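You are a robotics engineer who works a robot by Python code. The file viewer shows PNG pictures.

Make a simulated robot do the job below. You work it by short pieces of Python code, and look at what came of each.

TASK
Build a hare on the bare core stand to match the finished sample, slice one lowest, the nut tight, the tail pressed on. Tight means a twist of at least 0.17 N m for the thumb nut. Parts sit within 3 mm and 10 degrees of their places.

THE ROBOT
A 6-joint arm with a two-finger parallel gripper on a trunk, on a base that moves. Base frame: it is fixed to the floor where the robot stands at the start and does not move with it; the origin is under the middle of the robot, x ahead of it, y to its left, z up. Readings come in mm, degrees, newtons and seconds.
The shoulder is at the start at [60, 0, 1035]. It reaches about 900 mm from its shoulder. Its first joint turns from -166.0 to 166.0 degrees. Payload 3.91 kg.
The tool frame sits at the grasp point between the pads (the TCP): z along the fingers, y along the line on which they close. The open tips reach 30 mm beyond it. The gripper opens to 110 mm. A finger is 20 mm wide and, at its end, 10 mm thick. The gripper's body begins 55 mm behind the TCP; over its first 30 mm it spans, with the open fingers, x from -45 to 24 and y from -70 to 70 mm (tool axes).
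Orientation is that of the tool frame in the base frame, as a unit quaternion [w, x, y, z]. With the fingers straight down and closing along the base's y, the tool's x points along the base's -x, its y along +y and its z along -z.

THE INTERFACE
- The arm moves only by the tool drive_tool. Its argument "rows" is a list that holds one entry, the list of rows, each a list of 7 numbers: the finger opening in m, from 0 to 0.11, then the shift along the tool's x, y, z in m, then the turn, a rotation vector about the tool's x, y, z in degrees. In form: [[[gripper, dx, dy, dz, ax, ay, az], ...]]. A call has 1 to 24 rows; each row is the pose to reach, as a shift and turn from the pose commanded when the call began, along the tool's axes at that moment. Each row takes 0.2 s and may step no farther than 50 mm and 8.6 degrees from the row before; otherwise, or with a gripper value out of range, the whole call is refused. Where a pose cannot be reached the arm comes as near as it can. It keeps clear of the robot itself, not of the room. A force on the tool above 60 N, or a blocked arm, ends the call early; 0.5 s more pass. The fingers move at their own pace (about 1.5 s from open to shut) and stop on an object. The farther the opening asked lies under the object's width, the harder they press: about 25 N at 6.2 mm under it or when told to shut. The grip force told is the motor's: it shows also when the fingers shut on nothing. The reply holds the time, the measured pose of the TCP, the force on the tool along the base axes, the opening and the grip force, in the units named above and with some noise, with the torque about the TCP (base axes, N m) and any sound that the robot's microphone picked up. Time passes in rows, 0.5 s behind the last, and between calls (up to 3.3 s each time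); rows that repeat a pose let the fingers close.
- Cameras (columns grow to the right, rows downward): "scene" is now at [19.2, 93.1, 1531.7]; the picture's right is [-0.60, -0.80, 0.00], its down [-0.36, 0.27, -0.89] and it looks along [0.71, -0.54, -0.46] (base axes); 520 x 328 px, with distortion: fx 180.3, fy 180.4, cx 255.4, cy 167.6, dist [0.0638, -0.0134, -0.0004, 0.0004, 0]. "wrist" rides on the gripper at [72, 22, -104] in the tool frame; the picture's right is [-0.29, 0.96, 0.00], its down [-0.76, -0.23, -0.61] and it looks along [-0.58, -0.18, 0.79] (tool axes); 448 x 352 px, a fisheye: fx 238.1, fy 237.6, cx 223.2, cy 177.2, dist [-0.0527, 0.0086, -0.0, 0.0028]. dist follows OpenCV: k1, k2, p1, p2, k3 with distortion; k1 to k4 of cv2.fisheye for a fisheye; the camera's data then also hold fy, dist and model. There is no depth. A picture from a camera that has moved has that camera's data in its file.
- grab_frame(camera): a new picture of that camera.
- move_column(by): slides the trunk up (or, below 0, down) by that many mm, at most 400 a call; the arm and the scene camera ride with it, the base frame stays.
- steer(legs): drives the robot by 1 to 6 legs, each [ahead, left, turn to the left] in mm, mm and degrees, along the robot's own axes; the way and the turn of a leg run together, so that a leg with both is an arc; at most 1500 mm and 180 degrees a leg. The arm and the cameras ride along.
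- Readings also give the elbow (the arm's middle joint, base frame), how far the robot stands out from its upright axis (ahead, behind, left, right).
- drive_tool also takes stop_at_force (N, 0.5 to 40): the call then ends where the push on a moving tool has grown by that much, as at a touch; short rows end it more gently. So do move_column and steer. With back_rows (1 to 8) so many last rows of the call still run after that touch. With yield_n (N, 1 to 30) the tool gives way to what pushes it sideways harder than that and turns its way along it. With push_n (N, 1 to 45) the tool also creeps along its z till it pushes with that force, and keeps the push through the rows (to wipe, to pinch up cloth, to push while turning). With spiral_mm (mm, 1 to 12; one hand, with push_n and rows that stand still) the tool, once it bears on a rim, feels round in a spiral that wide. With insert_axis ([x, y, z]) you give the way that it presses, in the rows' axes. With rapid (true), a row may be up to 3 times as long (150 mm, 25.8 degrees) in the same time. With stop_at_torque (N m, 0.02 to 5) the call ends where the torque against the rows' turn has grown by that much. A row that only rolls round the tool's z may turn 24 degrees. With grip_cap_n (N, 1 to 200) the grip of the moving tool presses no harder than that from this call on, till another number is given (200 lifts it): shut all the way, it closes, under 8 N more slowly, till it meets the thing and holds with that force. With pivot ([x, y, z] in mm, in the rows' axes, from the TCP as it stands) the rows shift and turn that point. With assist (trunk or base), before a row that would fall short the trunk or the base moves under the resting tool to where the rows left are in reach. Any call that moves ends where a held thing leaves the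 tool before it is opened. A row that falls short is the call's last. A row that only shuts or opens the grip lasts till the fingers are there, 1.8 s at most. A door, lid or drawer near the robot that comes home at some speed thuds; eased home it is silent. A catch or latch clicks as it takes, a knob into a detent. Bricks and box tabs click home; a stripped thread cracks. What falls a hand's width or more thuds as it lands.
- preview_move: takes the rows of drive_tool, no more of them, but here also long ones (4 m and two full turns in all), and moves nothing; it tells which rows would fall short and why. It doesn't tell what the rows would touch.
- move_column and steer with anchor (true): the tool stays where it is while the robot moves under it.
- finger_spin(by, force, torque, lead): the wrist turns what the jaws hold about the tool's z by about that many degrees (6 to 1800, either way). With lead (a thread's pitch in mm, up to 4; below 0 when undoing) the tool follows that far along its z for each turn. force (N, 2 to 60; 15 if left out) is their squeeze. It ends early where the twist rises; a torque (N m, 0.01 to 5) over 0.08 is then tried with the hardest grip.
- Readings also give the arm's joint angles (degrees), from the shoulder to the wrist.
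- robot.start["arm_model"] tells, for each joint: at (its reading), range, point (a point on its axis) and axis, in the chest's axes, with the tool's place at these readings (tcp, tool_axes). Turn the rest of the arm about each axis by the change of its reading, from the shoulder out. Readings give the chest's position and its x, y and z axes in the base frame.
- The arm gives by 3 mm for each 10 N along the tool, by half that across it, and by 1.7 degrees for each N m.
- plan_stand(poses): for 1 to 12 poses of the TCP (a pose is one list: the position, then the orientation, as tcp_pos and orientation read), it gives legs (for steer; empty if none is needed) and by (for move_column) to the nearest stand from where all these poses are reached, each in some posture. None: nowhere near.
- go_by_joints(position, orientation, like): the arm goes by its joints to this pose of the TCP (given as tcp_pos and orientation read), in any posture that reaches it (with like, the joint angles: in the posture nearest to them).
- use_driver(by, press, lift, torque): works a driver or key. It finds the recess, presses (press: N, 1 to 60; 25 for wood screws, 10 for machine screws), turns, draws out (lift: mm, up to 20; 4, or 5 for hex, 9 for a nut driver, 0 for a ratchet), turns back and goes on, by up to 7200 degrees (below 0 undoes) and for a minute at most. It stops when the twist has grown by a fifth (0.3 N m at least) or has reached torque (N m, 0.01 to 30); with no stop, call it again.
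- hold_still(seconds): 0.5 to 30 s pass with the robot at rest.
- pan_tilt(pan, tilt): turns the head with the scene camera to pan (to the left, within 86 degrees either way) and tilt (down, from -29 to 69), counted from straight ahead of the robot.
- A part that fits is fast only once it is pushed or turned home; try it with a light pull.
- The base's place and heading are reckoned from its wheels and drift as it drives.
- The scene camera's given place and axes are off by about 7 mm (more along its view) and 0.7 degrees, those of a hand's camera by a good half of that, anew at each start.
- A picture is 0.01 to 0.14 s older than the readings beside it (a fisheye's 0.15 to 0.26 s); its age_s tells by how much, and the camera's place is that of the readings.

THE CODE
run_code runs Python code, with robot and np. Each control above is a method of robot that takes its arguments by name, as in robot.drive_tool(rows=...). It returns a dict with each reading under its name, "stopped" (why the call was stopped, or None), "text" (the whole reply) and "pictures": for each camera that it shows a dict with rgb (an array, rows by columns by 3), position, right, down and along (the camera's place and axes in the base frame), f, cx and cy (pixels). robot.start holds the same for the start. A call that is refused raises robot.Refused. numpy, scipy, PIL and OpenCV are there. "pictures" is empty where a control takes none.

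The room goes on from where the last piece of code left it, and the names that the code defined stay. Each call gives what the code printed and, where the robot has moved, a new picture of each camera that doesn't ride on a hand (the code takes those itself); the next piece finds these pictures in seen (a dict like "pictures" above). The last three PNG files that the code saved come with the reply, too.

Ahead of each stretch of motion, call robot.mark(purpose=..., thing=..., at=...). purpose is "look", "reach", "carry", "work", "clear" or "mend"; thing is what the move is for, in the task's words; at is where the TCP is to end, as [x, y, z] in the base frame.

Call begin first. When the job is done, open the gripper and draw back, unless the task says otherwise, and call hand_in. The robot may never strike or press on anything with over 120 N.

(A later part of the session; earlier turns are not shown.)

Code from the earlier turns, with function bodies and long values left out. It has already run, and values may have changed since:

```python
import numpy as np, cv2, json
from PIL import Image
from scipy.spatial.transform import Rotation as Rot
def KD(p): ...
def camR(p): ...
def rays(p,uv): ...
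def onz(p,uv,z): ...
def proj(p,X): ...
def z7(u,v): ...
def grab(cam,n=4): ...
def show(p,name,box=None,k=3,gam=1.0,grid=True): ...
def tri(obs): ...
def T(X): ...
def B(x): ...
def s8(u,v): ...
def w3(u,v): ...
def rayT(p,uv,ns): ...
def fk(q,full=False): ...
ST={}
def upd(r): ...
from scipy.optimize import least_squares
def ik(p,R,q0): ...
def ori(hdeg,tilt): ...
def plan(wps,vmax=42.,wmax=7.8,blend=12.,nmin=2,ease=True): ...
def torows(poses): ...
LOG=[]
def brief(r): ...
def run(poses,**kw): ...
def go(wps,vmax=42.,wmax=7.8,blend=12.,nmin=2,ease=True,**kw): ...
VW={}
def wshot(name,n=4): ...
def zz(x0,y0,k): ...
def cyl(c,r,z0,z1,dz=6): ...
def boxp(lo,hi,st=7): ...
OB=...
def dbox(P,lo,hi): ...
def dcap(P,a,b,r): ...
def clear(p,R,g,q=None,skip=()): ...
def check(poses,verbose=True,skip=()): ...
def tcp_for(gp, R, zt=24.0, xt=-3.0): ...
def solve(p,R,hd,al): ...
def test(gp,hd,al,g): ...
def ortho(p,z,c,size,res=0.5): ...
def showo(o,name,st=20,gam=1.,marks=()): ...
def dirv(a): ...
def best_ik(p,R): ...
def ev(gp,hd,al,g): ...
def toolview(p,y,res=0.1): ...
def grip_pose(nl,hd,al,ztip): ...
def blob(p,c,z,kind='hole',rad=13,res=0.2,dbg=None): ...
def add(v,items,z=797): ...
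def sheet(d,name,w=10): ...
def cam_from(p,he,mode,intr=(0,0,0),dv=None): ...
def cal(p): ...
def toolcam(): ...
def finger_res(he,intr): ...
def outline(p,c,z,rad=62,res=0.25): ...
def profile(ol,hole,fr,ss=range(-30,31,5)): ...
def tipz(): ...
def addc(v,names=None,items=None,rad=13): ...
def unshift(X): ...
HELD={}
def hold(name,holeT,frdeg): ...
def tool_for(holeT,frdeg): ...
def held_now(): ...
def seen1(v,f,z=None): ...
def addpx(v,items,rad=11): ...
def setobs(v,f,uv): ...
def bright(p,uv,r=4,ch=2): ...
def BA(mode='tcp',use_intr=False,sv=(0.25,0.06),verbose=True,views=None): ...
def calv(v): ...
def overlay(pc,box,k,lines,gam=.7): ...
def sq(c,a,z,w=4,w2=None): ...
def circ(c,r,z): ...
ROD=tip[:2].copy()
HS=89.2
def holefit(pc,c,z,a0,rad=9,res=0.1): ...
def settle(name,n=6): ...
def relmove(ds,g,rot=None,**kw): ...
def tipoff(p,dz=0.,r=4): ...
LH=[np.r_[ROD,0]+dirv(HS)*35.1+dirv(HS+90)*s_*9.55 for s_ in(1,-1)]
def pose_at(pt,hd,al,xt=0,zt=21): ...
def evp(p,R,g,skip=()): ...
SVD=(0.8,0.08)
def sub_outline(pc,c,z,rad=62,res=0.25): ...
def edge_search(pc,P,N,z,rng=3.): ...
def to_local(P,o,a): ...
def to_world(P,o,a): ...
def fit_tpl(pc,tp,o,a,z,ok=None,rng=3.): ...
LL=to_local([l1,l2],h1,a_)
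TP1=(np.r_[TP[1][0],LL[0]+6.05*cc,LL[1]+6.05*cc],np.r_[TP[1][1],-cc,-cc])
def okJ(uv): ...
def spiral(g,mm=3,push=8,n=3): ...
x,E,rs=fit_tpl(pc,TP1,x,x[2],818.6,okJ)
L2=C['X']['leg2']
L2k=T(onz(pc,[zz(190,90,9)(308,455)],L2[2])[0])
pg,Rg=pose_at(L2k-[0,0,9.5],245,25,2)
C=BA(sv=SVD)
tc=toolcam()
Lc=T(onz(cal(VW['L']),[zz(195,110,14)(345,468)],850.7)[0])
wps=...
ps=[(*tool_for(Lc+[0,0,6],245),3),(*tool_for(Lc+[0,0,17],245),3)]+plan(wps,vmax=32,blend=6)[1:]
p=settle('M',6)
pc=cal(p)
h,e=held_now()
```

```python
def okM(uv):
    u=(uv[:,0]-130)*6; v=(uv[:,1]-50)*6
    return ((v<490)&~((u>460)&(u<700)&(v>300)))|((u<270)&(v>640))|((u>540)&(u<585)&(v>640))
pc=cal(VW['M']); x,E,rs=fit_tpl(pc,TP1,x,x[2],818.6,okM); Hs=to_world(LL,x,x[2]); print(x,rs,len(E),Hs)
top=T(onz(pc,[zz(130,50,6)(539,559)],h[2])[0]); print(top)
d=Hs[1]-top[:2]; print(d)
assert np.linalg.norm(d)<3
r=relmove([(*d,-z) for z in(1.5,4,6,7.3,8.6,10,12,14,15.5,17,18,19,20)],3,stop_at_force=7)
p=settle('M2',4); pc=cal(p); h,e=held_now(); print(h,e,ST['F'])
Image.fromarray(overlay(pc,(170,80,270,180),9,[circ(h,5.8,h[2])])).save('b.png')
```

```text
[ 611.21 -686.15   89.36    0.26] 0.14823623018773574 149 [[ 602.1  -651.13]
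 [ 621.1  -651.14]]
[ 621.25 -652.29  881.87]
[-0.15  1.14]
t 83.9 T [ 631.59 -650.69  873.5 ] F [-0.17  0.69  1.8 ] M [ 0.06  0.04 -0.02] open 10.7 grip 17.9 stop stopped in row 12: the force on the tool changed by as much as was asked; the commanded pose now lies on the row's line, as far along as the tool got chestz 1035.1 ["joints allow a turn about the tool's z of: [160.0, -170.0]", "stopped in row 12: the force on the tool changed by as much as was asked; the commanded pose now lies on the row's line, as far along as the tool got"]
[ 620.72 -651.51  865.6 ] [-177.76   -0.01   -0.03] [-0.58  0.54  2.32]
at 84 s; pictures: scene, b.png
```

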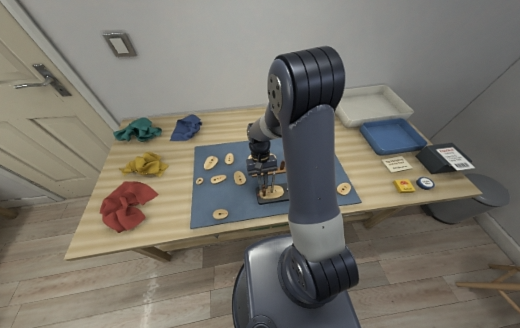

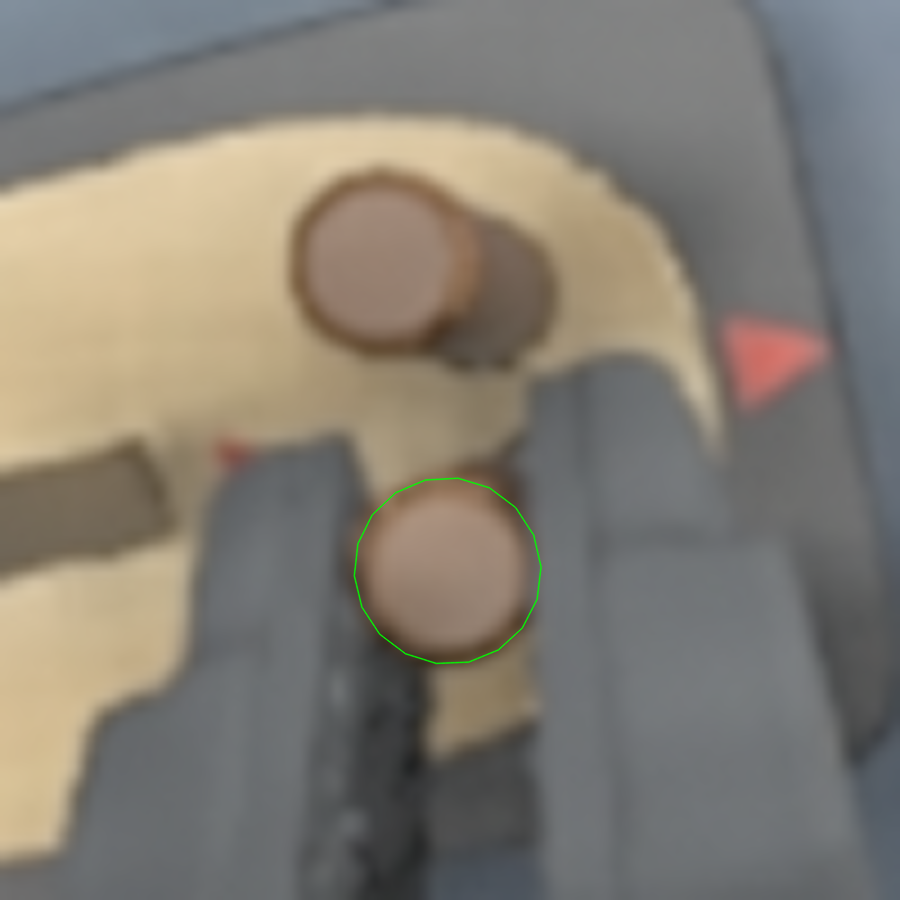

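```python
OB['legA']=np.r_[cyl((602,-650.5),5.8,819,866,4),cyl((621,-650.5),5.8,819,866,4)]
GONE={1}
def fid(f):
    d=''.join(c for c in f if c.isdigit()); return int(d) if d and f[0] in'ha' else None
for f in('h13',):
    C['X'].setdefault(f,seen1('A',f))
MAP={f:x.copy() for f,x in C['X'].items() if fid(f) is not None or f=='aS'}
def locate(v,apply=True,skip=(),verbose=True):
    p=VW[v]; pc=cal(p); F=[];U=[];S=[]
    for f,X in MAP.items():
        if fid(f) in GONE or fid(f) in skip: continue
        uv=proj(pc,B(X))[0]
        if not(6<uv[0]<442 and 6<uv[1]<346) or np.hypot(uv[0]-223,uv[1]-177)>245: continue
        if uv[1]>238-(uv[0]-70)*.2-8 and 50<uv[0]<420: continue
        o=blob(pc,X[:2],X[2],'red' if f[0]=='a' else 'hole',rad=11,res=.25)
        if o is None or not np.isfinite(o[0]).all() or np.linalg.norm(o[0][:2]-X[:2])>3.5: continue
        ring=proj(pc,B([o[0]+dirv(a)*(7.5 if f[0]=='h' else 4.5) for a in range(0,360,20)])).astype(np.float32)
        col=cv2.remap(p['rgb'].astype(np.float32),ring[None,:,0],ring[None,:,1],cv2.INTER_LINEAR)[0]
        if f!='aS' and ((col[:,0]-col[:,2])>25).mean()<.85: continue
        if f[0]=='h' and not 55<o[2]<130: continue
        if f[0]=='a' and not 8<o[2]<90: continue
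        F.append(f);U.append(o[1]);S.append(.13 if f[0]=='h' else .28)
    dv=np.zeros(6); rms=0; sd=np.array([.8]*3)
    if F:
        X=B(np.array([MAP[f] for f in F])); U=np.array(U); S=np.array(S)[:,None]
        fn=lambda d:np.r_[((proj(cam_from(p,C['he'],'tcp',C['intr'],d),X)-U)/S).ravel(),d[:3]/.8,d[3:]/.08]
        o=least_squares(fn,dv,loss='cauchy',f_scale=2.5,x_scale=[1,1,1,.1,.1,.1]); dv=o.x; rms=np.sqrt(((o.fun[:-6].reshape(-1,2)*S)**2).mean()); sd=np.sqrt(np.diag(np.linalg.inv(o.jac.T@o.jac)))[:3]
    Q=Rot.from_rotvec(dv[3:],degrees=True).as_matrix(); o=pc['position']
    p['tcp_raw'],p['Rt_raw']=p['tcp'].copy(),p['Rt'].copy(); p['feat']=list(zip(F,U))
    p['tcp']=o+dv[:3]+Q@(p['tcp']-o); p['Rt']=Q@p['Rt']
    if verbose: print('locate',v,F,'rms %.2f'%rms,'shift',T(p['tcp']-p['tcp_raw']),'sd',sd)
    if apply: ST['p'],ST['R']=p['tcp'].copy(),p['Rt'].copy()
    return cal(p)
def look(name,n=6,skip=()):
    settle(name,n); return locate(name,skip=skip)
def ang(v): return float(np.degrees(np.arctan2(v[1],v[0]))%360)
for k in(2,3,4,5,6,7,8,14,12): print(k,MAP['h%d'%k],round(ang(MAP['a%d'%k]-MAP['h%d'%k]),1))
ol,o=outline(calv('K'),MAP['h2'][:2],C['z']); profile(ol,MAP['h2'],ang(MAP['a2']-MAP['h2'])); showo(o,'a.png',marks=[ol])
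ol,o=outline(calv('E'),MAP['h2'][:2],C['z']); profile(ol,MAP['h2'],ang(MAP['a2']-MAP['h2']))
ol,o=outline(calv('B'),MAP['h3'][:2],C['z']); profile(ol,MAP['h3'],ang(MAP['a3']-MAP['h3']))
ol,o=outline(calv('K'),MAP['h4'][:2],C['z']); profile(ol,MAP['h4'],ang(MAP['a4']-MAP['h4']))
ol,o=outline(calv('B'),MAP['h5'][:2],C['z']); profile(ol,MAP['h5'],ang(MAP['a5']-MAP['h5']))
ol,o=outline(calv('W1'),MAP['h6'][:2],C['z']); profile(ol,MAP['h6'],ang(MAP['a6']-MAP['h6']))
```

```text
2 [ 809.19 -725.93  800.11] 315.7
3 [ 841.51 -441.95  800.62] 329.9
4 [ 816.83 -822.12  799.91] 149.2
5 [ 705.4  -562.97  800.45] 190.2
6 [ 580.13 -991.73  799.76] 122.2
7 [ 888.1  -933.71  799.66] 60.0
8 [ 777.82 -934.38  799.76] 71.0
14 [ 560.58 -463.42  800.71] 263.8
12 [ 725.16 -449.62  800.65] 282.2
len -46.4 23.0 width -29.0 28.9
[(-30, 46.0, -2.3), (-25, 53.0, 0.1), (-20, 55.0, -0.0), (-15, 56.1, 0.1), (-10, 57.1, 0.0), (-5, 57.8, -0.0), (0, 57.8, -0.1), (5, 56.9, -0.1), (10, 53.4, 0.1), (15, 46.3, 0.2), (20, 33.9, -0.2)]
len -52.0 23.3 width -29.3 28.6
[(-30, 50.9, 0.0), (-25, 53.4, -0.0), (-20, 55.7, -0.2), (-15, 57.1, -0.1), (-10, 57.3, -0.0), (-5, 57.6, -0.3), (0, 57.3, -0.2), (5, 56.6, -0.1), (10, 53.2, -0.0), (15, 46.0, -0.4), (20, 33.9, 0.1)]
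len -59.1 23.6 width -28.4 28.7
[(-30, 50.4, 0.9), (-25, 52.7, 0.7), (-20, 54.4, 0.6), (-15, 55.4, 0.5), (-10, 56.2, 0.5), (-5, 56.7, 0.3), (0, 57.0, 0.1), (5, 56.1, 0.2), (10, 52.5, 0.5), (15, 45.7, 0.7), (20, 33.3, 0.9)]
len -55.0 25.1 width -27.6 26.9
[(-30, 46.5, 0.5), (-25, 49.0, 0.3), (-20, 51.0, 0.2), (-15, 52.5, 0.0), (-10, 53.5, -0.1), (-5, 54.0, -0.3), (0, 54.3, -0.3), (5, 53.5, -0.3), (10, 50.6, -0.3), (15, 45.7, -0.7), (20, 35.4, -0.7), (25, 13.7, 0.3)]
len -50.2 25.2 width -25.5 25.4
[(-30, 42.4, -0.5), (-25, 45.7, -0.5), (-20, 47.4, -0.6), (-15, 49.1, -0.6), (-10, 49.8, -0.2), (-5, 50.3, -0.2), (0, 50.9, -0.1), (5, 50.2, -0.1), (10, 47.6, -0.2), (15, 42.2, 0.0), (20, 34.1, -0.1), (25, 12.2, 0.5)]
len -43.1 26.4 width -22.8 23.8
[(-30, 35.7, 0.8), (-25, 39.1, 0.6), (-20, 42.2, 0.7), (-15, 44.2, 0.6), (-10, 45.6, 0.4), (-5, 46.4, 0.6), (0, 46.1, 0.3), (5, 45.5, 0.3), (10, 43.1, 0.4), (15, 39.5, 0.2), (20, 32.3, 0.4), (25, 17.8, 1.0)]
at 84 s; pictures: a.png
```

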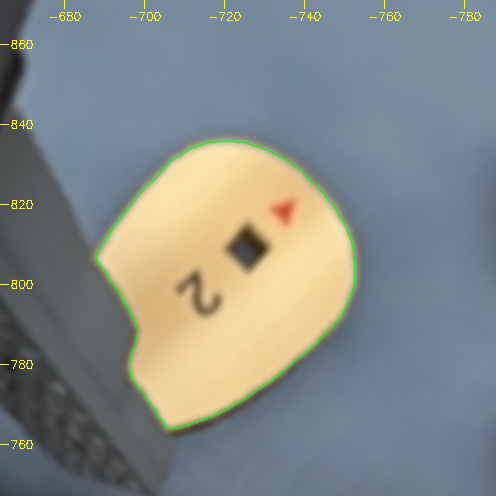

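```python
ZTIP=790.8
def gp(k,al,rel=180,ztip=ZTIP,back=1.5,hole=None,fr=None):
    hole=MAP['h%d'%k] if hole is None else hole; fr=FR[k] if fr is None else fr
    return grip_pose(hole-dirv(fr)*back,fr+rel,al,ztip)
FR={k:ang(MAP['a%d'%k]-MAP['h%d'%k]) for k in(2,3,4,5,6,7,8,12,14)}
def place_pose(k,al,rel=180,back=1.5,dz=0): return grip_pose(np.r_[ROD,0]-dirv(HS)*back,HS+rel,al,799.5+10*k+dz)
ROD=C['X']['tip'][:2].copy(); ZT=C['X']['tip'][2]; ZP=808.7; OB['rod']=cyl(ROD,4,ZP,ZT+1,4)
for al in(40,43): print(evp(*gp(2,al),74),evp(*place_pose(2,al),70))
p0,R0=ST['p'].copy(),ST['R'].copy(); ph,Rh=gp(2,42,ztip=ZTIP+45)
ps=[(p0+[0,0,.5],R0,14),(p0+[0,0,1],R0,20)]+plan([(p0+B([8,0,32]),R0,21),(B([740,-665,935]),ori(160,34),55),(ph+[0,0,30],Rh,74),(ph,Rh,74)],vmax=38,blend=10)
ps[2]=(p0+B([2,0,11]),R0,21)
check(ps)
if min(v[0] for k,v in ST['mn'].items() if k not in('table','legA'))>7:
    robot.mark(purpose='reach',thing='slice two',at=gp(2,42)[0].tolist())
    run(ps); pc=look('N2'); show(VW['N2'],'a.png',(0,0,448,260),3)
```

```text
(array([ 9., 73., 48., 21., 94., 29.]), {'rack': (23, 'fing'), 'table': (33, 'body')}) (array([-31.,  43., 110., -41.,  57., -27.]), {'rod': (13, 'cam'), 'legA': (20, 'fing')})
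(array([ 9., 75., 45., 22., 98., 29.]), {'rack': (23, 'fing'), 'table': (28, 'body')}) (array([-32.,  45., 109., -42.,  60., -25.]), {'rod': (18, 'cam'), 'legA': (20, 'fing')})
rows 12 ok True q end [  9.05  69.33  46.71  22.09 100.07  30.24] max step [3.66 4.93 8.34 3.13 7.27 4.39] clear {'rod': (8, 'fing'), 'rack': (14, 'fing'), 'legA': (1, 'fing')}
t 87.2 T [ 815.49 -735.47  864.8 ] F [ 0.14  0.03 -0.1 ] M [ 0.01  0.03 -0.01] open 73.5 grip 0.0 stop None chestz 1034.6 ["joints allow a turn about the tool's z of: [140.0, -200.0]"]
locate N2 ['a2', 'a9', 'aS', 'h15', 'h2', 'h13'] rms 0.58 shift [1.23 0.35 0.04] sd [0.27 0.27 0.28]
at 88 s; pictures: scene, a.png
```

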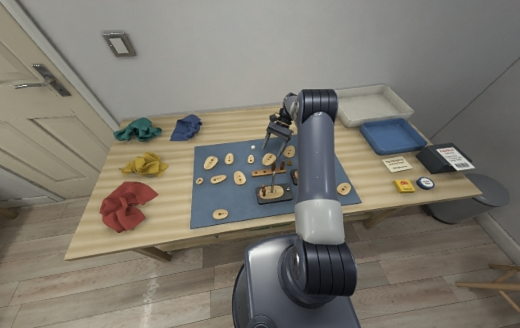

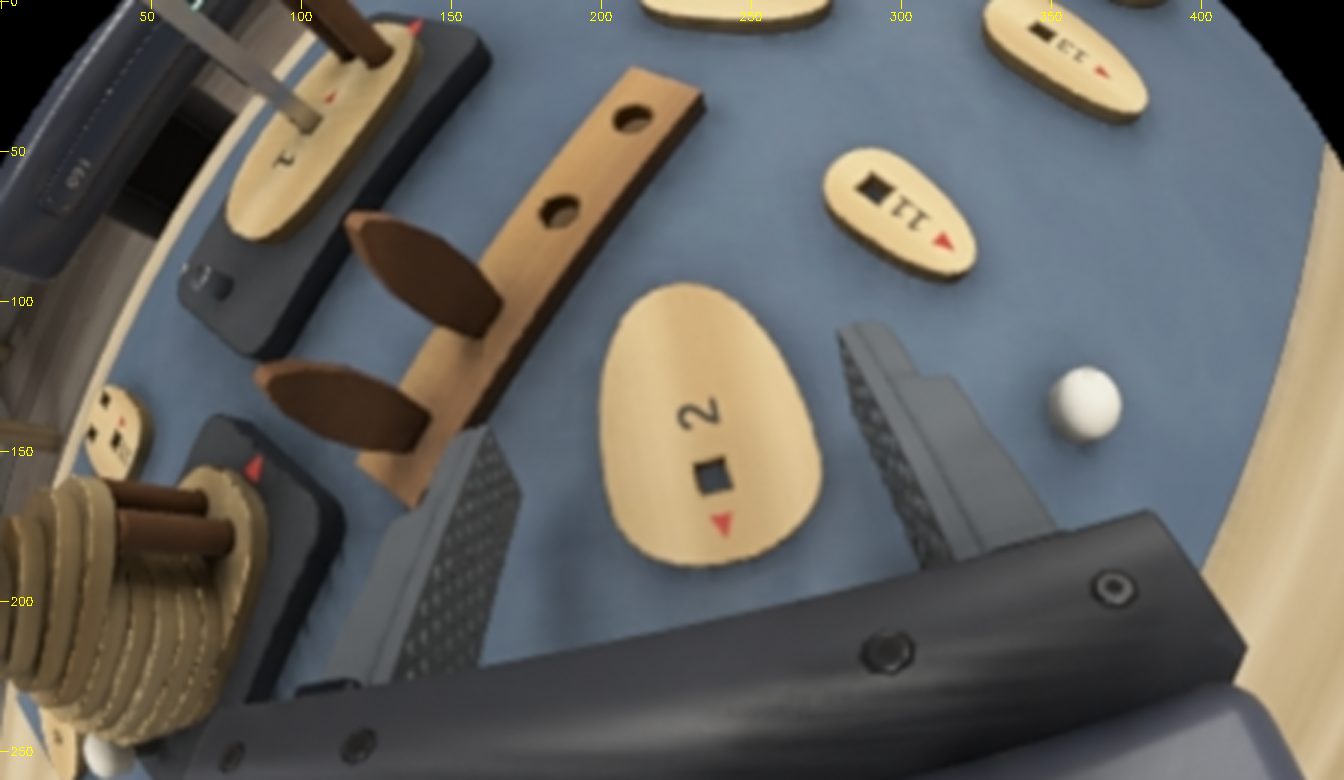

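```python
for f in('a9','h13'): MAP.pop(f,None)
p=VW['N2']; p['tcp'],p['Rt']=p['tcp_raw'],p['Rt_raw']; pc=locate('N2')
def zmat(X): return C['z']-0.57*(X[0]-700)/1000+1.8*(X[1]+700)/1000
def addmap(pc,items):
    d=[]
    for f,uv in items.items():
        X=T(onz(pc,[uv],C['z'])[0]); o=blob(pc,X[:2],zmat(X),'red' if f[0]=='a' else 'hole',rad=11,dbg=d); MAP[f]=o[0]; print(f,o[0],o[2])
    return d
sheet(addmap(pc,dict(h11=w3(875,189),a11=w3(944,242),h13=w3(1042,32),a13=w3(1102,71))),'a.png')
for k in(11,13): FR[k]=ang(MAP['a%d'%k]-MAP['h%d'%k])
TAIL=T(onz(pc,[w3(1086,403)],800)[0]); print(TAIL)
def measure(pc,k,c=None,z=None,fr=None,adist=None):
    c=MAP['h%d'%k] if c is None else c; z=c[2] if z is None else z; fr=FR[k] if fr is None else fr
    hb=blob(pc,c[:2],z)[0]; hc,ha,hw=holefit(pc,hb[:2],z,fr); h=(hb+hc)/2
    rel=to_local(MAP['a%d'%k],MAP['h%d'%k],FR[k])
    ar=blob(pc,to_world(rel,h,fr),z,'red',rad=8)[0]; fa=(ang(ar-h)-ang(rel))%360
    print('slice',k,'hole',hb,hc,'side %.2f'%hw,'square %.1f arrow %.1f'%(ha%360,fa)); return h,fa
def symaxis(pc,h,fr,lo=-40,hi=20):
    ol,N=sub_outline(pc,h[:2],h[2]); L=to_local(ol,h,fr); up=L[L[:,1]>0]; dn=L[L[:,1]<0]
    ss=np.arange(lo,hi,2.); up=up[np.argsort(up[:,0])]; dn=dn[np.argsort(dn[:,0])]
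    a=np.interp(ss,up[:,0],up[:,1]); b=np.interp(ss,dn[:,0],dn[:,1]); mid=(a+b)/2
    # a turn by t shifts the middle by t*(s+w*w')
    w=(a-b)/2; A=np.c_[ss+w*np.gradient(w,ss),np.ones(len(ss))]; co=np.linalg.lstsq(A,mid,rcond=None)[0]
    print('  outline: turn %.2f side %.2f width %.1f at %.0f len %.1f %.1f'%(np.degrees(co[0]),co[1],2*w.max(),ss[w.argmax()],L[:,0].min(),L[:,0].max())); return fr+np.degrees(co[0]),2*w.max()
h,fa=measure(pc,2); fo,w=symaxis(pc,h,fa)
def grasp(k,h,fr,al,w,rel=180,back=1.5,go_=None):
    pg,Rg=gp(k,al,rel,ztip=ZTIP+h[2]-800.5,back=back,hole=h,fr=fr); g0=go_ or w+14
    ps=plan([(pg+[0,0,12],Rg,g0),(pg,Rg,g0)],vmax=15,blend=3); ps+=[(pg,Rg,w-10),(pg,Rg,w-10)]
    check(ps); r=run(ps); pc=look('G%d'%k,skip=(k,)); print('F',ST['F'],'tipz',tipz()); return pc
pc=grasp(2,h,(fa+fo)/2,42,w)
h2,fa2=measure(pc,2,h,fr=fo)
show(VW['G2'],'b.png',(120,40,340,230),4)
```

```text
locate N2 ['a2', 'aS', 'h15', 'h2'] rms 0.22 shift [ 1.05  0.49 -0.8 ] sd [0.26 0.27 0.45]
h11 [ 805.22 -626.83  800.29] 71.247314
a11 [ 830.28 -631.97  800.27] 14.740422
h13 [ 826.02 -522.86  800.47] 63.9528
a13 [ 851.08 -526.84  800.45] 17.162634
[ 888.48 -651.67  800.  ]
slice 2 hole [ 809.28 -725.97  800.11] [ 809.23 -726.16  800.11] side 8.89 square 317.4 arrow 315.0
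  outline: turn 0.32 side 0.10 width 57.7 at -6 len -56.8 23.0
rows 7 ok True q end [ 9.18 73.75 46.02 22.09 96.43 29.13] max step [0.07 1.45 0.6  0.06 0.86 0.25] clear {'sample': (51, 'arm'), 'rack': (24, 'fing'), 'table': (30, 'body')}
t 89.9 T [ 818.18 -735.48  818.4 ] F [-1.02  0.63 -0.3 ] M [ 0.01 -0.03 -0.02] open 56.6 grip 23.7 stop None chestz 1034.6 ['mean force: [0.48, -0.06, -0.06]', "joints allow a turn about the tool's z of: [140.0, -200.0]"]
locate G2 ['a15', 'aS', 'h15', 'h11', 'a11'] rms 0.11 shift [0.15 1.98 1.12] sd [0.23 0.36 0.28]
F [ 0.16  0.16 -0.08] tipz 790.5721635203012
slice 2 hole [ 809.54 -725.08  800.11] [ 809.68 -725.18  800.11] side 8.98 square 315.6 arrow 314.8
at 90 s; pictures: scene, a.png, b.png
```

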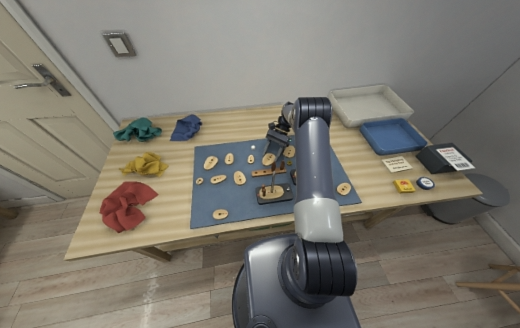

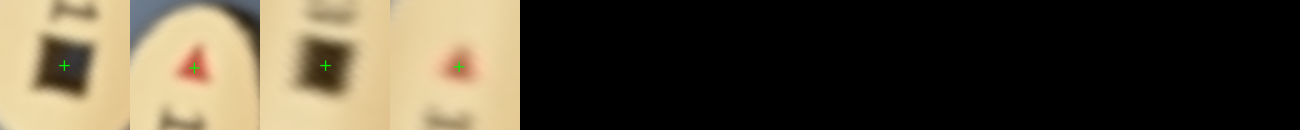

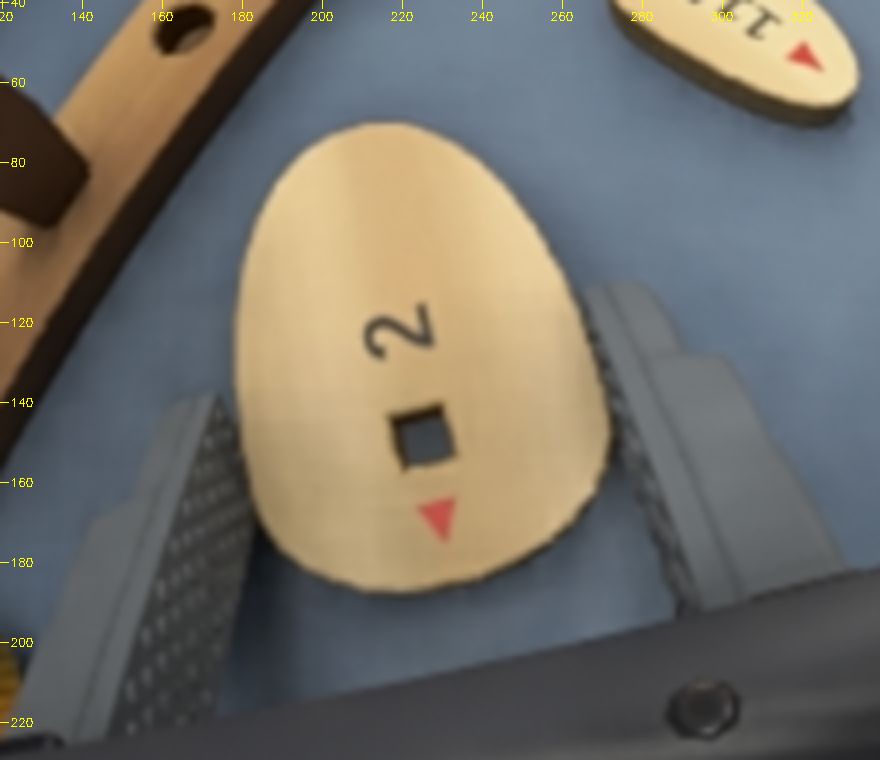

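```python
GONE.add(2); hold(2,h2,fa2+.2); GRIP=w-10
def carry(k,via,frs=None,dz=14,skipc=(),minc=12,name=None):
    wps=[(*tool_for(x,f),GRIP) for x,f in via]+[(*tool_for([*ROD,ZT+dz+12],HS),GRIP),(*tool_for([*ROD,ZT+dz],HS),GRIP)]
    ps=plan(wps,wmax=8.2,blend=10); ok=check(ps)
    print([T(x[0]+x[1]@HELD['p']).round().astype(int).tolist() for x in ps])
    if not ok or min(v[0] for kk,v in ST['mn'].items() if kk not in('table',)+skipc)<minc: print('NOT RUN'); return None
    robot.mark(purpose='carry',thing='slice %d onto the core rod'%k,at=tool_for([*ROD,ZP+10*k],HS)[0].tolist())
    if len(ps)>24: m=len(ps)//2; run(ps[:m]); ps=ps[m:]
    run(ps); return overrod(k)
def overrod(k,name=None):
    pc=look(name or 'R%d'%k,8); h,e=held_now(); hb=blob(pc,h[:2],h[2])
    print('held',h,e,'blob',hb[0]-h,'rod-held',ROD-h[:2],'F',ST['F'])
    Image.fromarray(np.hstack([overlay(pc,(200,120,250,175),14,[circ(ROD,2.5,ZT),sq(h,e[0],h[2],4.4)],1.),cv2.resize(np.clip(pc['rgb'][:260,60:400],0,255).astype(np.uint8),(1007,770),interpolation=cv2.INTER_CUBIC)])).save('b.png')
    return pc
pc=carry(2,[(h2+[0,0,30],fa2+3),([780,-700,925],0),([660,-665,1003],70)])
```

```text
rows 20 ok False q end [-32.33  21.21 106.2  -35.94  80.01 -43.51] max step [2.9  4.54 7.17 3.93 4.71 5.52] clear {'rod': (19, 'fing'), 'sample': (59, 'arm'), 'rack': (37, 'fing'), 'table': (46, 'body')}
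[[810, -725, 817], [806, -722, 842], [800, -717, 859], [795, -713, 876], [789, -708, 893], [784, -704, 910], [778, -700, 925], [765, -696, 934], [751, -693, 943], [738, -689, 951], [725, -686, 960], [712, -682, 968], [699, -678, 976], [687, -674, 985], [674, -670, 993], [662, -666, 1001], [644, -672, 1001], [624, -680, 999], [613, -684, 994], [611, -685, 986]]
NOT RUN
at 90 s; pictures: none, as the robot has not moved
```

```python
def jpath(ps):
    q=ST['q'].copy()
    for p_,R_,g_ in ps:
        q,e=ik(p_,R_,q); print(q.round().astype(int),round(e,1),end=' | ')
    print()
via=[(h2+[0,0,30],fa2+3),([780,-700,925],0),([660,-665,1003],70)]
wps=[(*tool_for(x,f),GRIP) for x,f in via]+[(*tool_for([*ROD,ZT+26],HS),GRIP),(*tool_for([*ROD,ZT+14],HS),GRIP)]
ps=plan(wps,wmax=8.2,blend=10); jpath(ps)
print(robot.preview_move(rows=[torows(ps)])['text'])
```

```text
[ 9 73 45 21 99 29] 0.0 | [  7  71  44  19 103  26] 0.0 | [  5  70  44  15 106  21] 0.0 | [  3  68  43  12 109  17] 0.0 | [  1  67  43   8 112  11] 0.0 | [ -1  65  44   4 113   6] 0.0 | [ -3  63  45   0 114   1] 0.0 | [ -6  60  50  -4 113  -5] 0.0 | [ -8  56  54  -7 111 -10] 0.0 | [-10  53  59 -11 109 -15] 0.0 | [-13  50  64 -14 107 -19] 0.0 | [-15  46  68 -17 104 -23] 0.0 | [-18  43  73 -20 102 -27] 0.0 | [-21  39  78 -23  99 -31] 0.0 | [-24  36  82 -26  97 -34] 0.0 | [-27  32  87 -28  94 -38] 0.0 | [-29  28  93 -31  90 -41] 0.0 | [-31  23 101 -34  85 -43] 0.0 | [-32  21 105 -36  82 -44] 0.0 | [-32  21 106 -36  80 -44] 0.0 | 
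every row is in reach
at 90 s; pictures: scene
```

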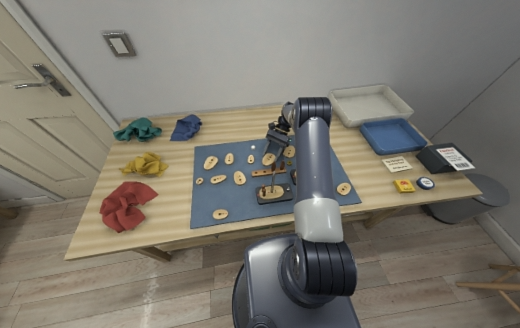

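```python
pc=carry(2,[(h2+[0,0,25],fa2+3),([772,-672,900],0),([660,-660,1003],70)])
```

```text
rows 19 ok True q end [-32.33  21.21 106.2  -35.94  80.01 -43.51] max step [2.83 4.87 7.73 4.09 5.13 5.6 ] clear {'rod': (20, 'fing'), 'rack': (31, 'fing'), 'table': (46, 'body')}
[[809, -725, 817], [803, -717, 837], [796, -706, 851], [789, -696, 865], [782, -687, 879], [775, -677, 893], [765, -672, 906], [751, -671, 918], [738, -669, 930], [725, -668, 941], [713, -667, 953], [700, -666, 965], [688, -664, 976], [676, -663, 988], [663, -661, 999], [646, -668, 1001], [625, -678, 999], [613, -684, 994], [611, -685, 986]]
t 95.2 T [ 611.43 -673.05 1004.2 ] F [ 0.79 -0.25  0.3 ] M [ 0.01  0.   -0.03] open 56.6 grip 22.8 stop None chestz 1034.9 ["joints allow a turn about the tool's z of: [210.0, -130.0]"]
locate R2 ['a15', 'a4', 'a6', 'a7', 'a8', 'h15', 'h4', 'h6', 'h7', 'h8', 'h9'] rms 0.08 shift [-0.33  0.13  0.09] sd [0.4  0.45 0.39]
held [ 611.15 -685.1   984.97] [89.09 -0.23 -0.44] blob [ 1.21 -0.76  0.  ] rod-held [-0.23  0.06] F [ 0.22  0.13 -0.66]
at 96 s; pictures: scene, b.png
```

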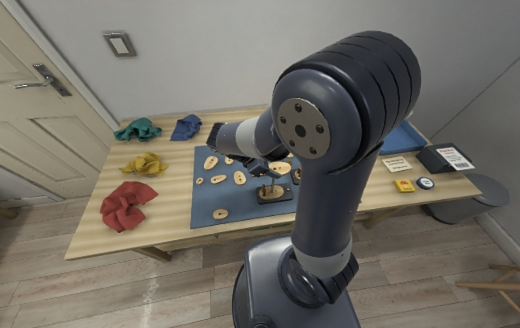

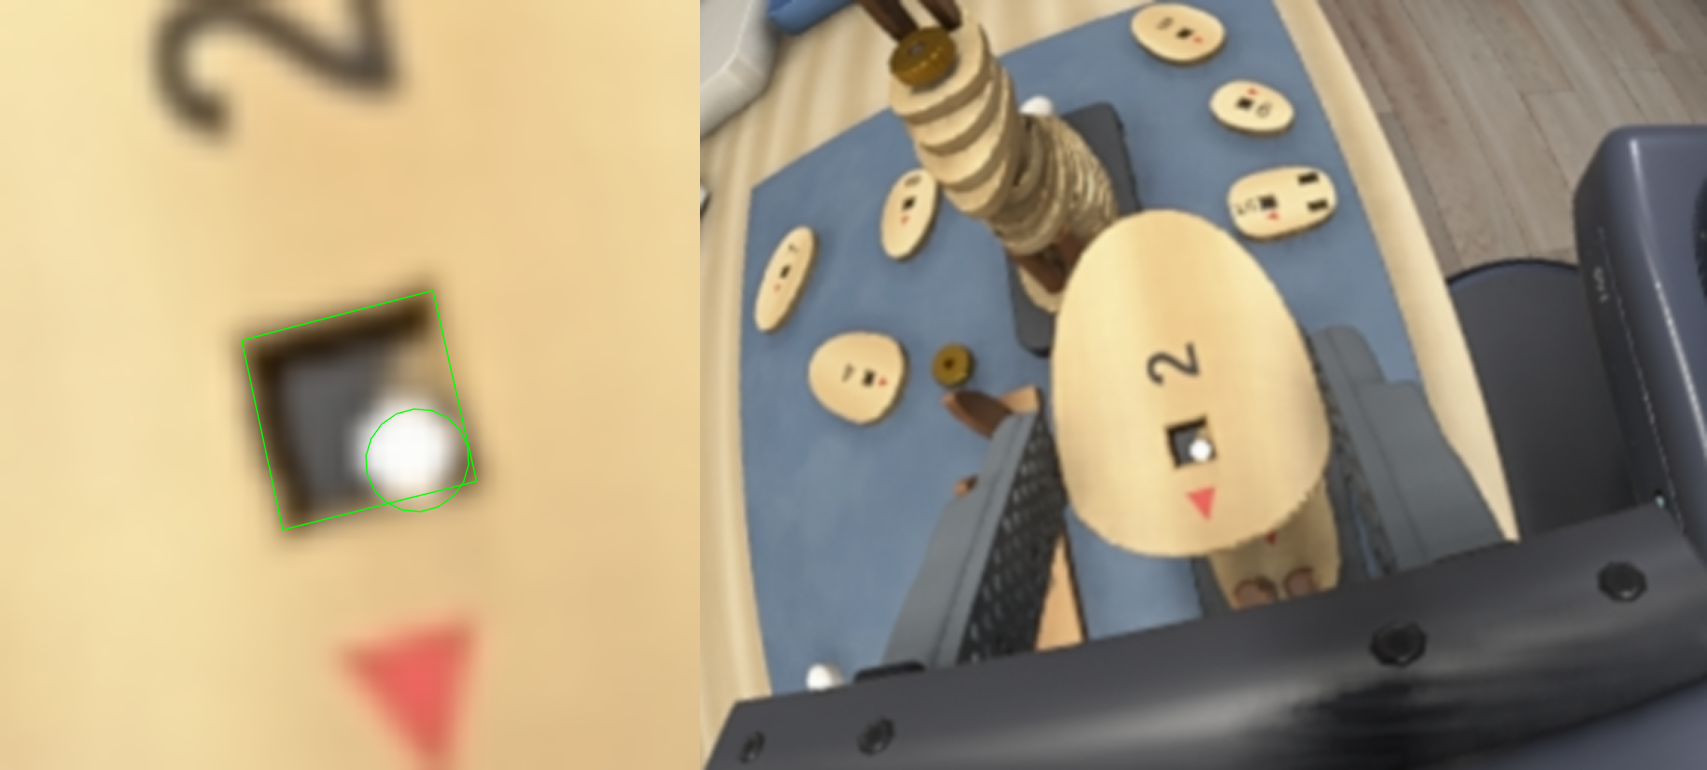

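```python
def slide(k,off,dyaw=0.,fstop=6,ztop=None,over=2.0):
    h,e=held_now(); ztop=ZP+10*k if ztop is None else ztop; D=h[2]-ztop
    a=h[2]-10-ZT; b=h[2]-10-954.5      # drops to the round tip and to the square shoulder
    zs=[z for z in [max(a-2.5,.2),a-.5,a+1.5,a+5,b-3,b-1,b+1,b+3.5] if z>0 and z<D-4.5]
    m=int(np.ceil((D-4-zs[-1])/16)); zs+=list(np.linspace(zs[-1],D-4,m+1)[1:])+[D-2.3,D-1]+list(np.arange(D,D+over+.1,1))
    rot=[[0,0,dyaw]]*len(zs)
    r=relmove([(off[0],off[1],-z) for z in zs],GRIP,rot=rot,stop_at_force=fstop)
    pc=look('S%d'%k,4); h,e=held_now(); print('top',h,'wanted',ztop,e,'F',ST['F'],'rows',np.round(zs,1))
    show(VW['S%d'%k],'a.png',(0,0,448,260),3); return r
h,e=held_now(); off,uv=tipoff(VW['R2'],h[2]-ZT); print(off,uv,ROD-h[:2])
r=slide(2,.6*off+.4*(ROD-h[:2]))
```

```text
[ 0.18 -0.61] [228.48 151.57] [-0.23  0.06]
t 100.8 T [ 611.08 -673.43  919.  ] F [ 3.5  -0.03 -0.3 ] M [-0.03 -0.07  0.04] open 56.6 grip 22.8 stop stopped in row 13: the force on the tool changed by as much as was asked; the commanded pose now lies on the row's line, as far along as the tool got chestz 1034.9 ["joints allow a turn about the tool's z of: [200.0, -140.0]", "stopped in row 13: the force on the tool changed by as much as was asked; the commanded pose now lies on the row's line, as far along as the tool got"]
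locate S2 ['a15', 'a4', 'a7', 'a8', 'aS', 'h15', 'h4', 'h7', 'h8'] rms 0.10 shift [-1.18  0.19  0.63] sd [0.36 0.42 0.43]
top [ 610.23 -685.52  900.26] wanted 828.7 [89.42 -0.5  -0.2 ] F [ 3.98 -0.85  0.53] rows [  0.7   2.7   4.7   8.2  17.5  19.5  21.5  24.   38.2  52.5  66.7  81.   95.3 109.5 123.8 138.  152.3 154.  155.3 156.3 157.3 158.3]
at 101 s; pictures: scene, a.png
```

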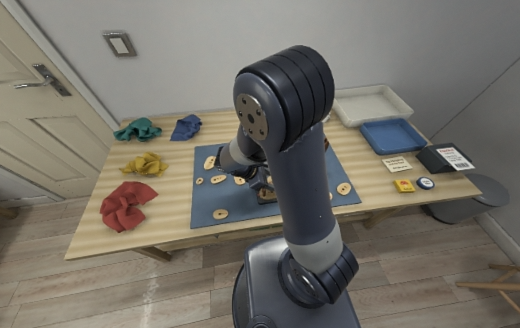

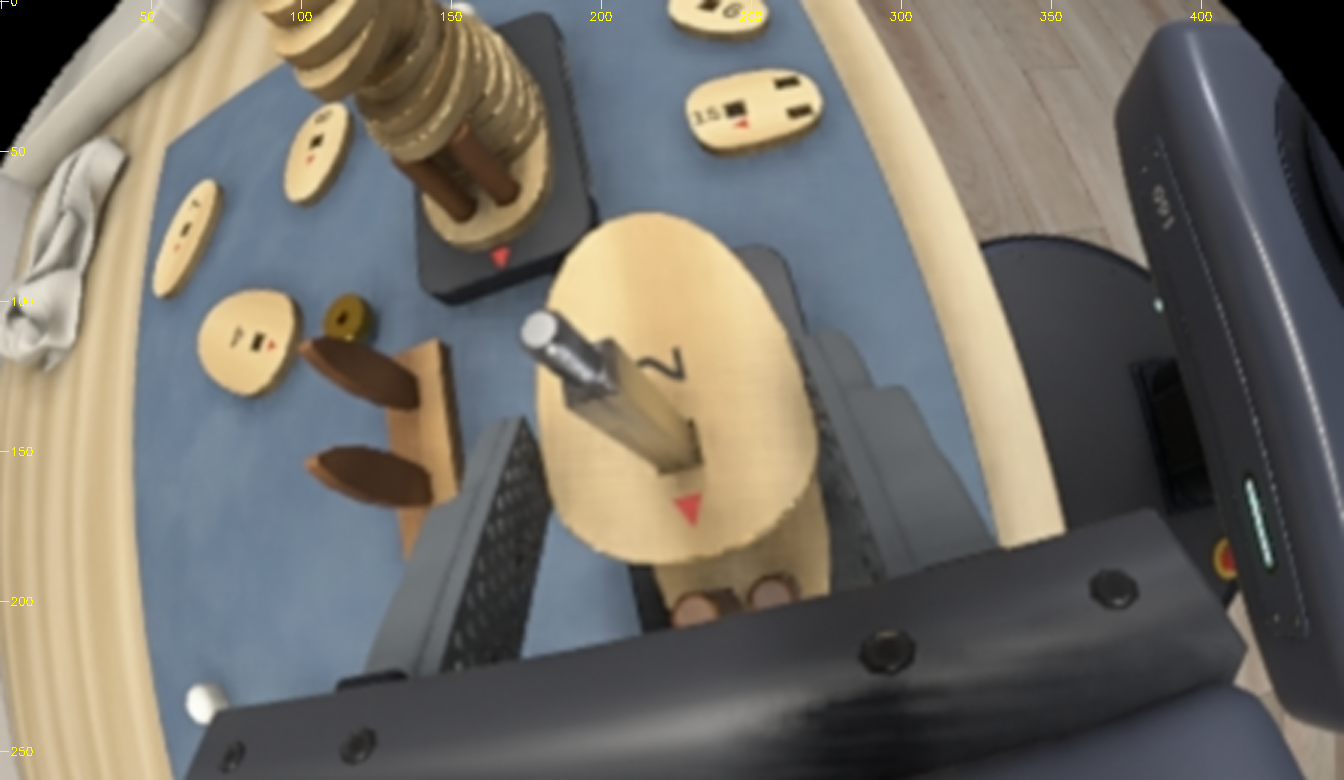

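```python
ST['Rc']=ST['R'].copy(); ST['nc']=1
def torows(poses):
    Rc=ST['Rc']
    return [[float(np.clip(g,0,110))/1000]+(Rc.T@(p-ST['p'])/1000).tolist()+np.degrees(Rot.from_matrix(Rc.T@R).as_rotvec()).tolist() for p,R,g in poses]
def blendRc():
    ST['nc']+=1; d=Rot.from_matrix(ST['R']@ST['Rc'].T).as_rotvec(); ST['dR']=T(np.degrees(d))
    gain=1. if np.linalg.norm(ST['dR'])>1.5 else max(1/ST['nc'],.12)
    ST['Rc']=Rot.from_rotvec(d*gain).as_matrix()@ST['Rc']
def run(poses,**kw):
    assert len(poses)<=24,len(poses)
    r=robot.drive_tool(rows=[torows(poses)],**kw); upd(r); ST['gc']=poses[-1][2]; LOG.append(r['text']); brief(r)
    ST['Rc']=poses[-1][1].copy(); blendRc(); print('   dR',ST['dR']); return r
def brief(r):
    ex=[l for l in r['text'].split('\n') if not l.startswith(('joints allow','stopped in')) and l.split(':')[0] not in('time_s','tcp_pos','orientation','ft_force','moment','opening','finger_force','joint angles','elbow','trunk travel left (down, up)','robot x, y, heading','stands out','chest position','chest axes','head pan, tilt')]
    print('t',r['time_s'],'T',T(r['tcp_pos']),'F',T(r['ft_force']),'M',T(r['moment']),'open',r['opening'],'grip',r['finger_force'],'stop',(r['stopped'] or '')[:70],ex)
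def relmove(ds,g,rot=None,**kw):
    ps=[]
    for i,d in enumerate(ds):
        p=ST['p']+B(d); R=ST['Rc']
        if rot is not None:
            Q=Rot.from_rotvec(B(rot[i]),degrees=True).as_matrix(); c=ST['p']+ST['R']@HELD['p']; p=c+Q@(ST['p']-c)+B(d); R=Q@R
        ps.append((p,R,g[i] if isinstance(g,(list,tuple)) else g))
    return run(ps,**kw)
h,e=held_now(); D=h[2]-828.7
zs=[2]+list(np.linspace(2,D-4,5)[1:])+[D-2.3,D-1,D,D+1,D+2]
r=relmove([(.9+.5*z/D,-.15,-z) for z in zs],GRIP,stop_at_force=7)
pc=look('S2',4); print(held_now(),ST['F']); show(VW['S2'],'a.png',(0,0,448,260),3)
```

```text
t 105.3 T [ 611.12 -672.98  847.6 ] F [-1.   -0.09  2.4 ] M [ 0.02  0.02 -0.03] open 56.6 grip 23.0 stop  []
   dR [ 0.03  0.38 -0.15]
locate S2 ['a7', 'h7'] rms 0.12 shift [-0.82 -0.92  0.02] sd [0.77 0.67 0.57]
(array([ 610.46, -686.02,  828.23]), array([89.38, -0.14, -0.12])) [-0.58  0.6   2.47]
at 106 s; pictures: scene, a.png
```

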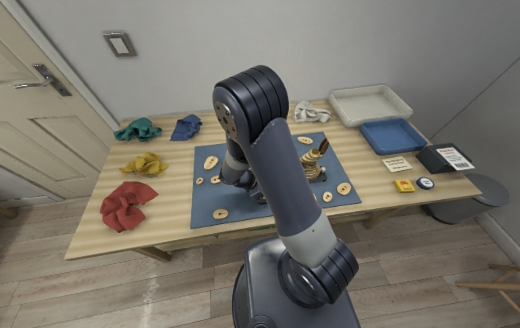

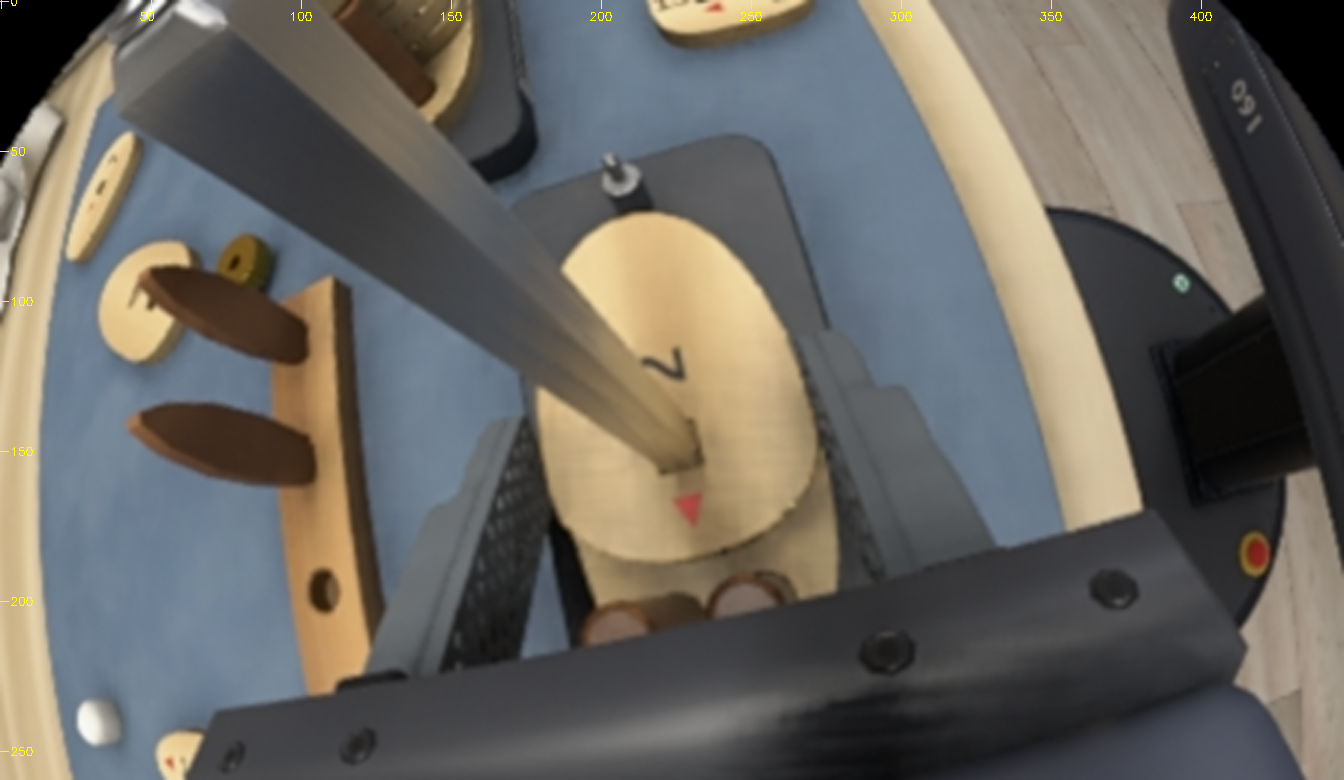

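```python
for al in(33,36,39):
    print(al,evp(*gp(3,al,back=0),72),evp(*gp(3,al,ztip=ZTIP+45,back=0),72),evp(*place_pose(3,al,back=0),70))
print(33,evp(*gp(3,33,0),72),evp(*place_pose(3,25,0),70))
```

```text
33 (array([-20.,  82.,  23.,  24.,  97.,  46.]), {'trays': (34, 'body')}) (array([-20.,  78.,  24.,  24., 100.,  48.]), {}) (array([-28.,  38., 113., -38.,  52., -33.]), {'rod': (12, 'cam'), 'legA': (20, 'fing')})
36 (array([-19.,  85.,  19.,  26., 101.,  47.]), {'trays': (32, 'body')}) (array([-19.,  81.,  20.,  27., 104.,  48.]), {}) (array([-29.,  40., 112., -39.,  55., -31.]), {'rod': (15, 'cam'), 'legA': (20, 'fing')})
39 (array([-19.,  88.,  14.,  29., 105.,  48.]), {'table': (34, 'body'), 'trays': (31, 'body')}) (array([-19.,  83.,  16.,  29., 108.,  49.]), {}) (array([-31.,  41., 111., -40.,  57., -29.]), {'rod': (18, 'cam'), 'legA': (20, 'fing')})
33 (array([-40.,  61.,  69., -45.,  46., -80.]), {}) (array([ 11.,  33., 118.,  39.,  41.,  45.]), {'rod': (8, 'body'), 'sample': (25, 'body'), 'legA': (29, 'fing')})
at 106 s; pictures: none, as the robot has not moved
```

```python
def leave_to(k,al,rel,w,via=(),hov=45,back=0,minc=8,skipc=()):
    p0,R0=ST['p'].copy(),ST['Rc'].copy(); g1=ST['g']+13; ph,Rh=gp(k,al,rel,ztip=ZTIP+hov,back=back); g2=w+15
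    zb=-R0[:,2]; zb=zb+np.array([0,0,.3]); zb/=np.linalg.norm(zb)
    wps=[(p0+zb*45,R0,g1)]+[(x,R_,max(g1,g2) if i==0 else g2) for i,(x,R_) in enumerate(via)]+[(ph+[0,0,22],Rh,g2),(ph,Rh,g2)]
    ps=[(p0+[0,0,1],R0,ST['g']+6),(p0+[0,0,2],R0,g1)]+plan(wps,vmax=42,wmax=8.2,blend=9)
    ps[2:]=[(a,b,c if i>3 else max(c,g1)) for i,(a,b,c) in enumerate(ps[2:])]
    ok=check(ps); print([T(x[0]).round().astype(int).tolist() for x in ps])
    if not ok or min(v[0] for kk,v in ST['mn'].items() if kk not in('table',)+skipc)<minc: print('NOT RUN'); jpath(ps); return None
    robot.mark(purpose='reach',thing='slice %d'%k,at=gp(k,al,rel,back=back)[0].tolist())
    if len(ps)>24: m=len(ps)//2; run(ps[:m]); ps=ps[m:]
    run(ps); pc=look('N%d'%k); show(VW['N%d'%k],'a.png',(0,0,448,260),3); return pc
pc=leave_to(3,34,180,57,via=[(B([640,-600,925]),ori(245,39))])
if pc is not None:
    h,fa=measure(pc,3); fo,w=symaxis(pc,h,fa)
```

```text
rows 21 ok True q end [-19.68  79.02  22.61  25.18 101.42  48.04] max step [1.76 3.33 6.08 5.72 5.79 7.33] clear {'rod': (18, 'cam'), 'rack': (54, 'fing'), 'table': (57, 'body'), 'trays': (52, 'body'), 'legA': (15, 'fing')}
[[610, -674, 849], [610, -674, 850], [610, -664, 862], [613, -645, 889], [622, -630, 901], [631, -615, 913], [641, -600, 924], [658, -587, 922], [674, -575, 919], [691, -563, 916], [708, -551, 913], [725, -538, 910], [742, -526, 907], [759, -514, 904], [776, -502, 901], [793, -489, 898], [810, -477, 895], [827, -465, 892], [844, -453, 889], [851, -448, 877], [851, -447, 866]]
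t 111.1 T [ 853.84 -447.24  864.1 ] F [ 0.29 -0.29  0.3 ] M [-0.01 -0.02  0.02] open 71.9 grip 0.1 stop  []
   dR [-0.24  0.23 -0.08]
locate N3 ['a10', 'a12', 'a14', 'a3', 'a5', 'aS', 'h10', 'h12', 'h14', 'h3', 'h5', 'h8'] rms 0.26 shift [-0.51  0.43  0.74] sd [0.19 0.17 0.28]
slice 3 hole [ 841.63 -441.91  800.62] [ 841.55 -441.89  800.62] side 8.86 square 328.1 arrow 327.8
  outline: turn -0.02 side 0.03 width 55.6 at -6 len -58.8 22.7
at 112 s; pictures: scene, a.png
```

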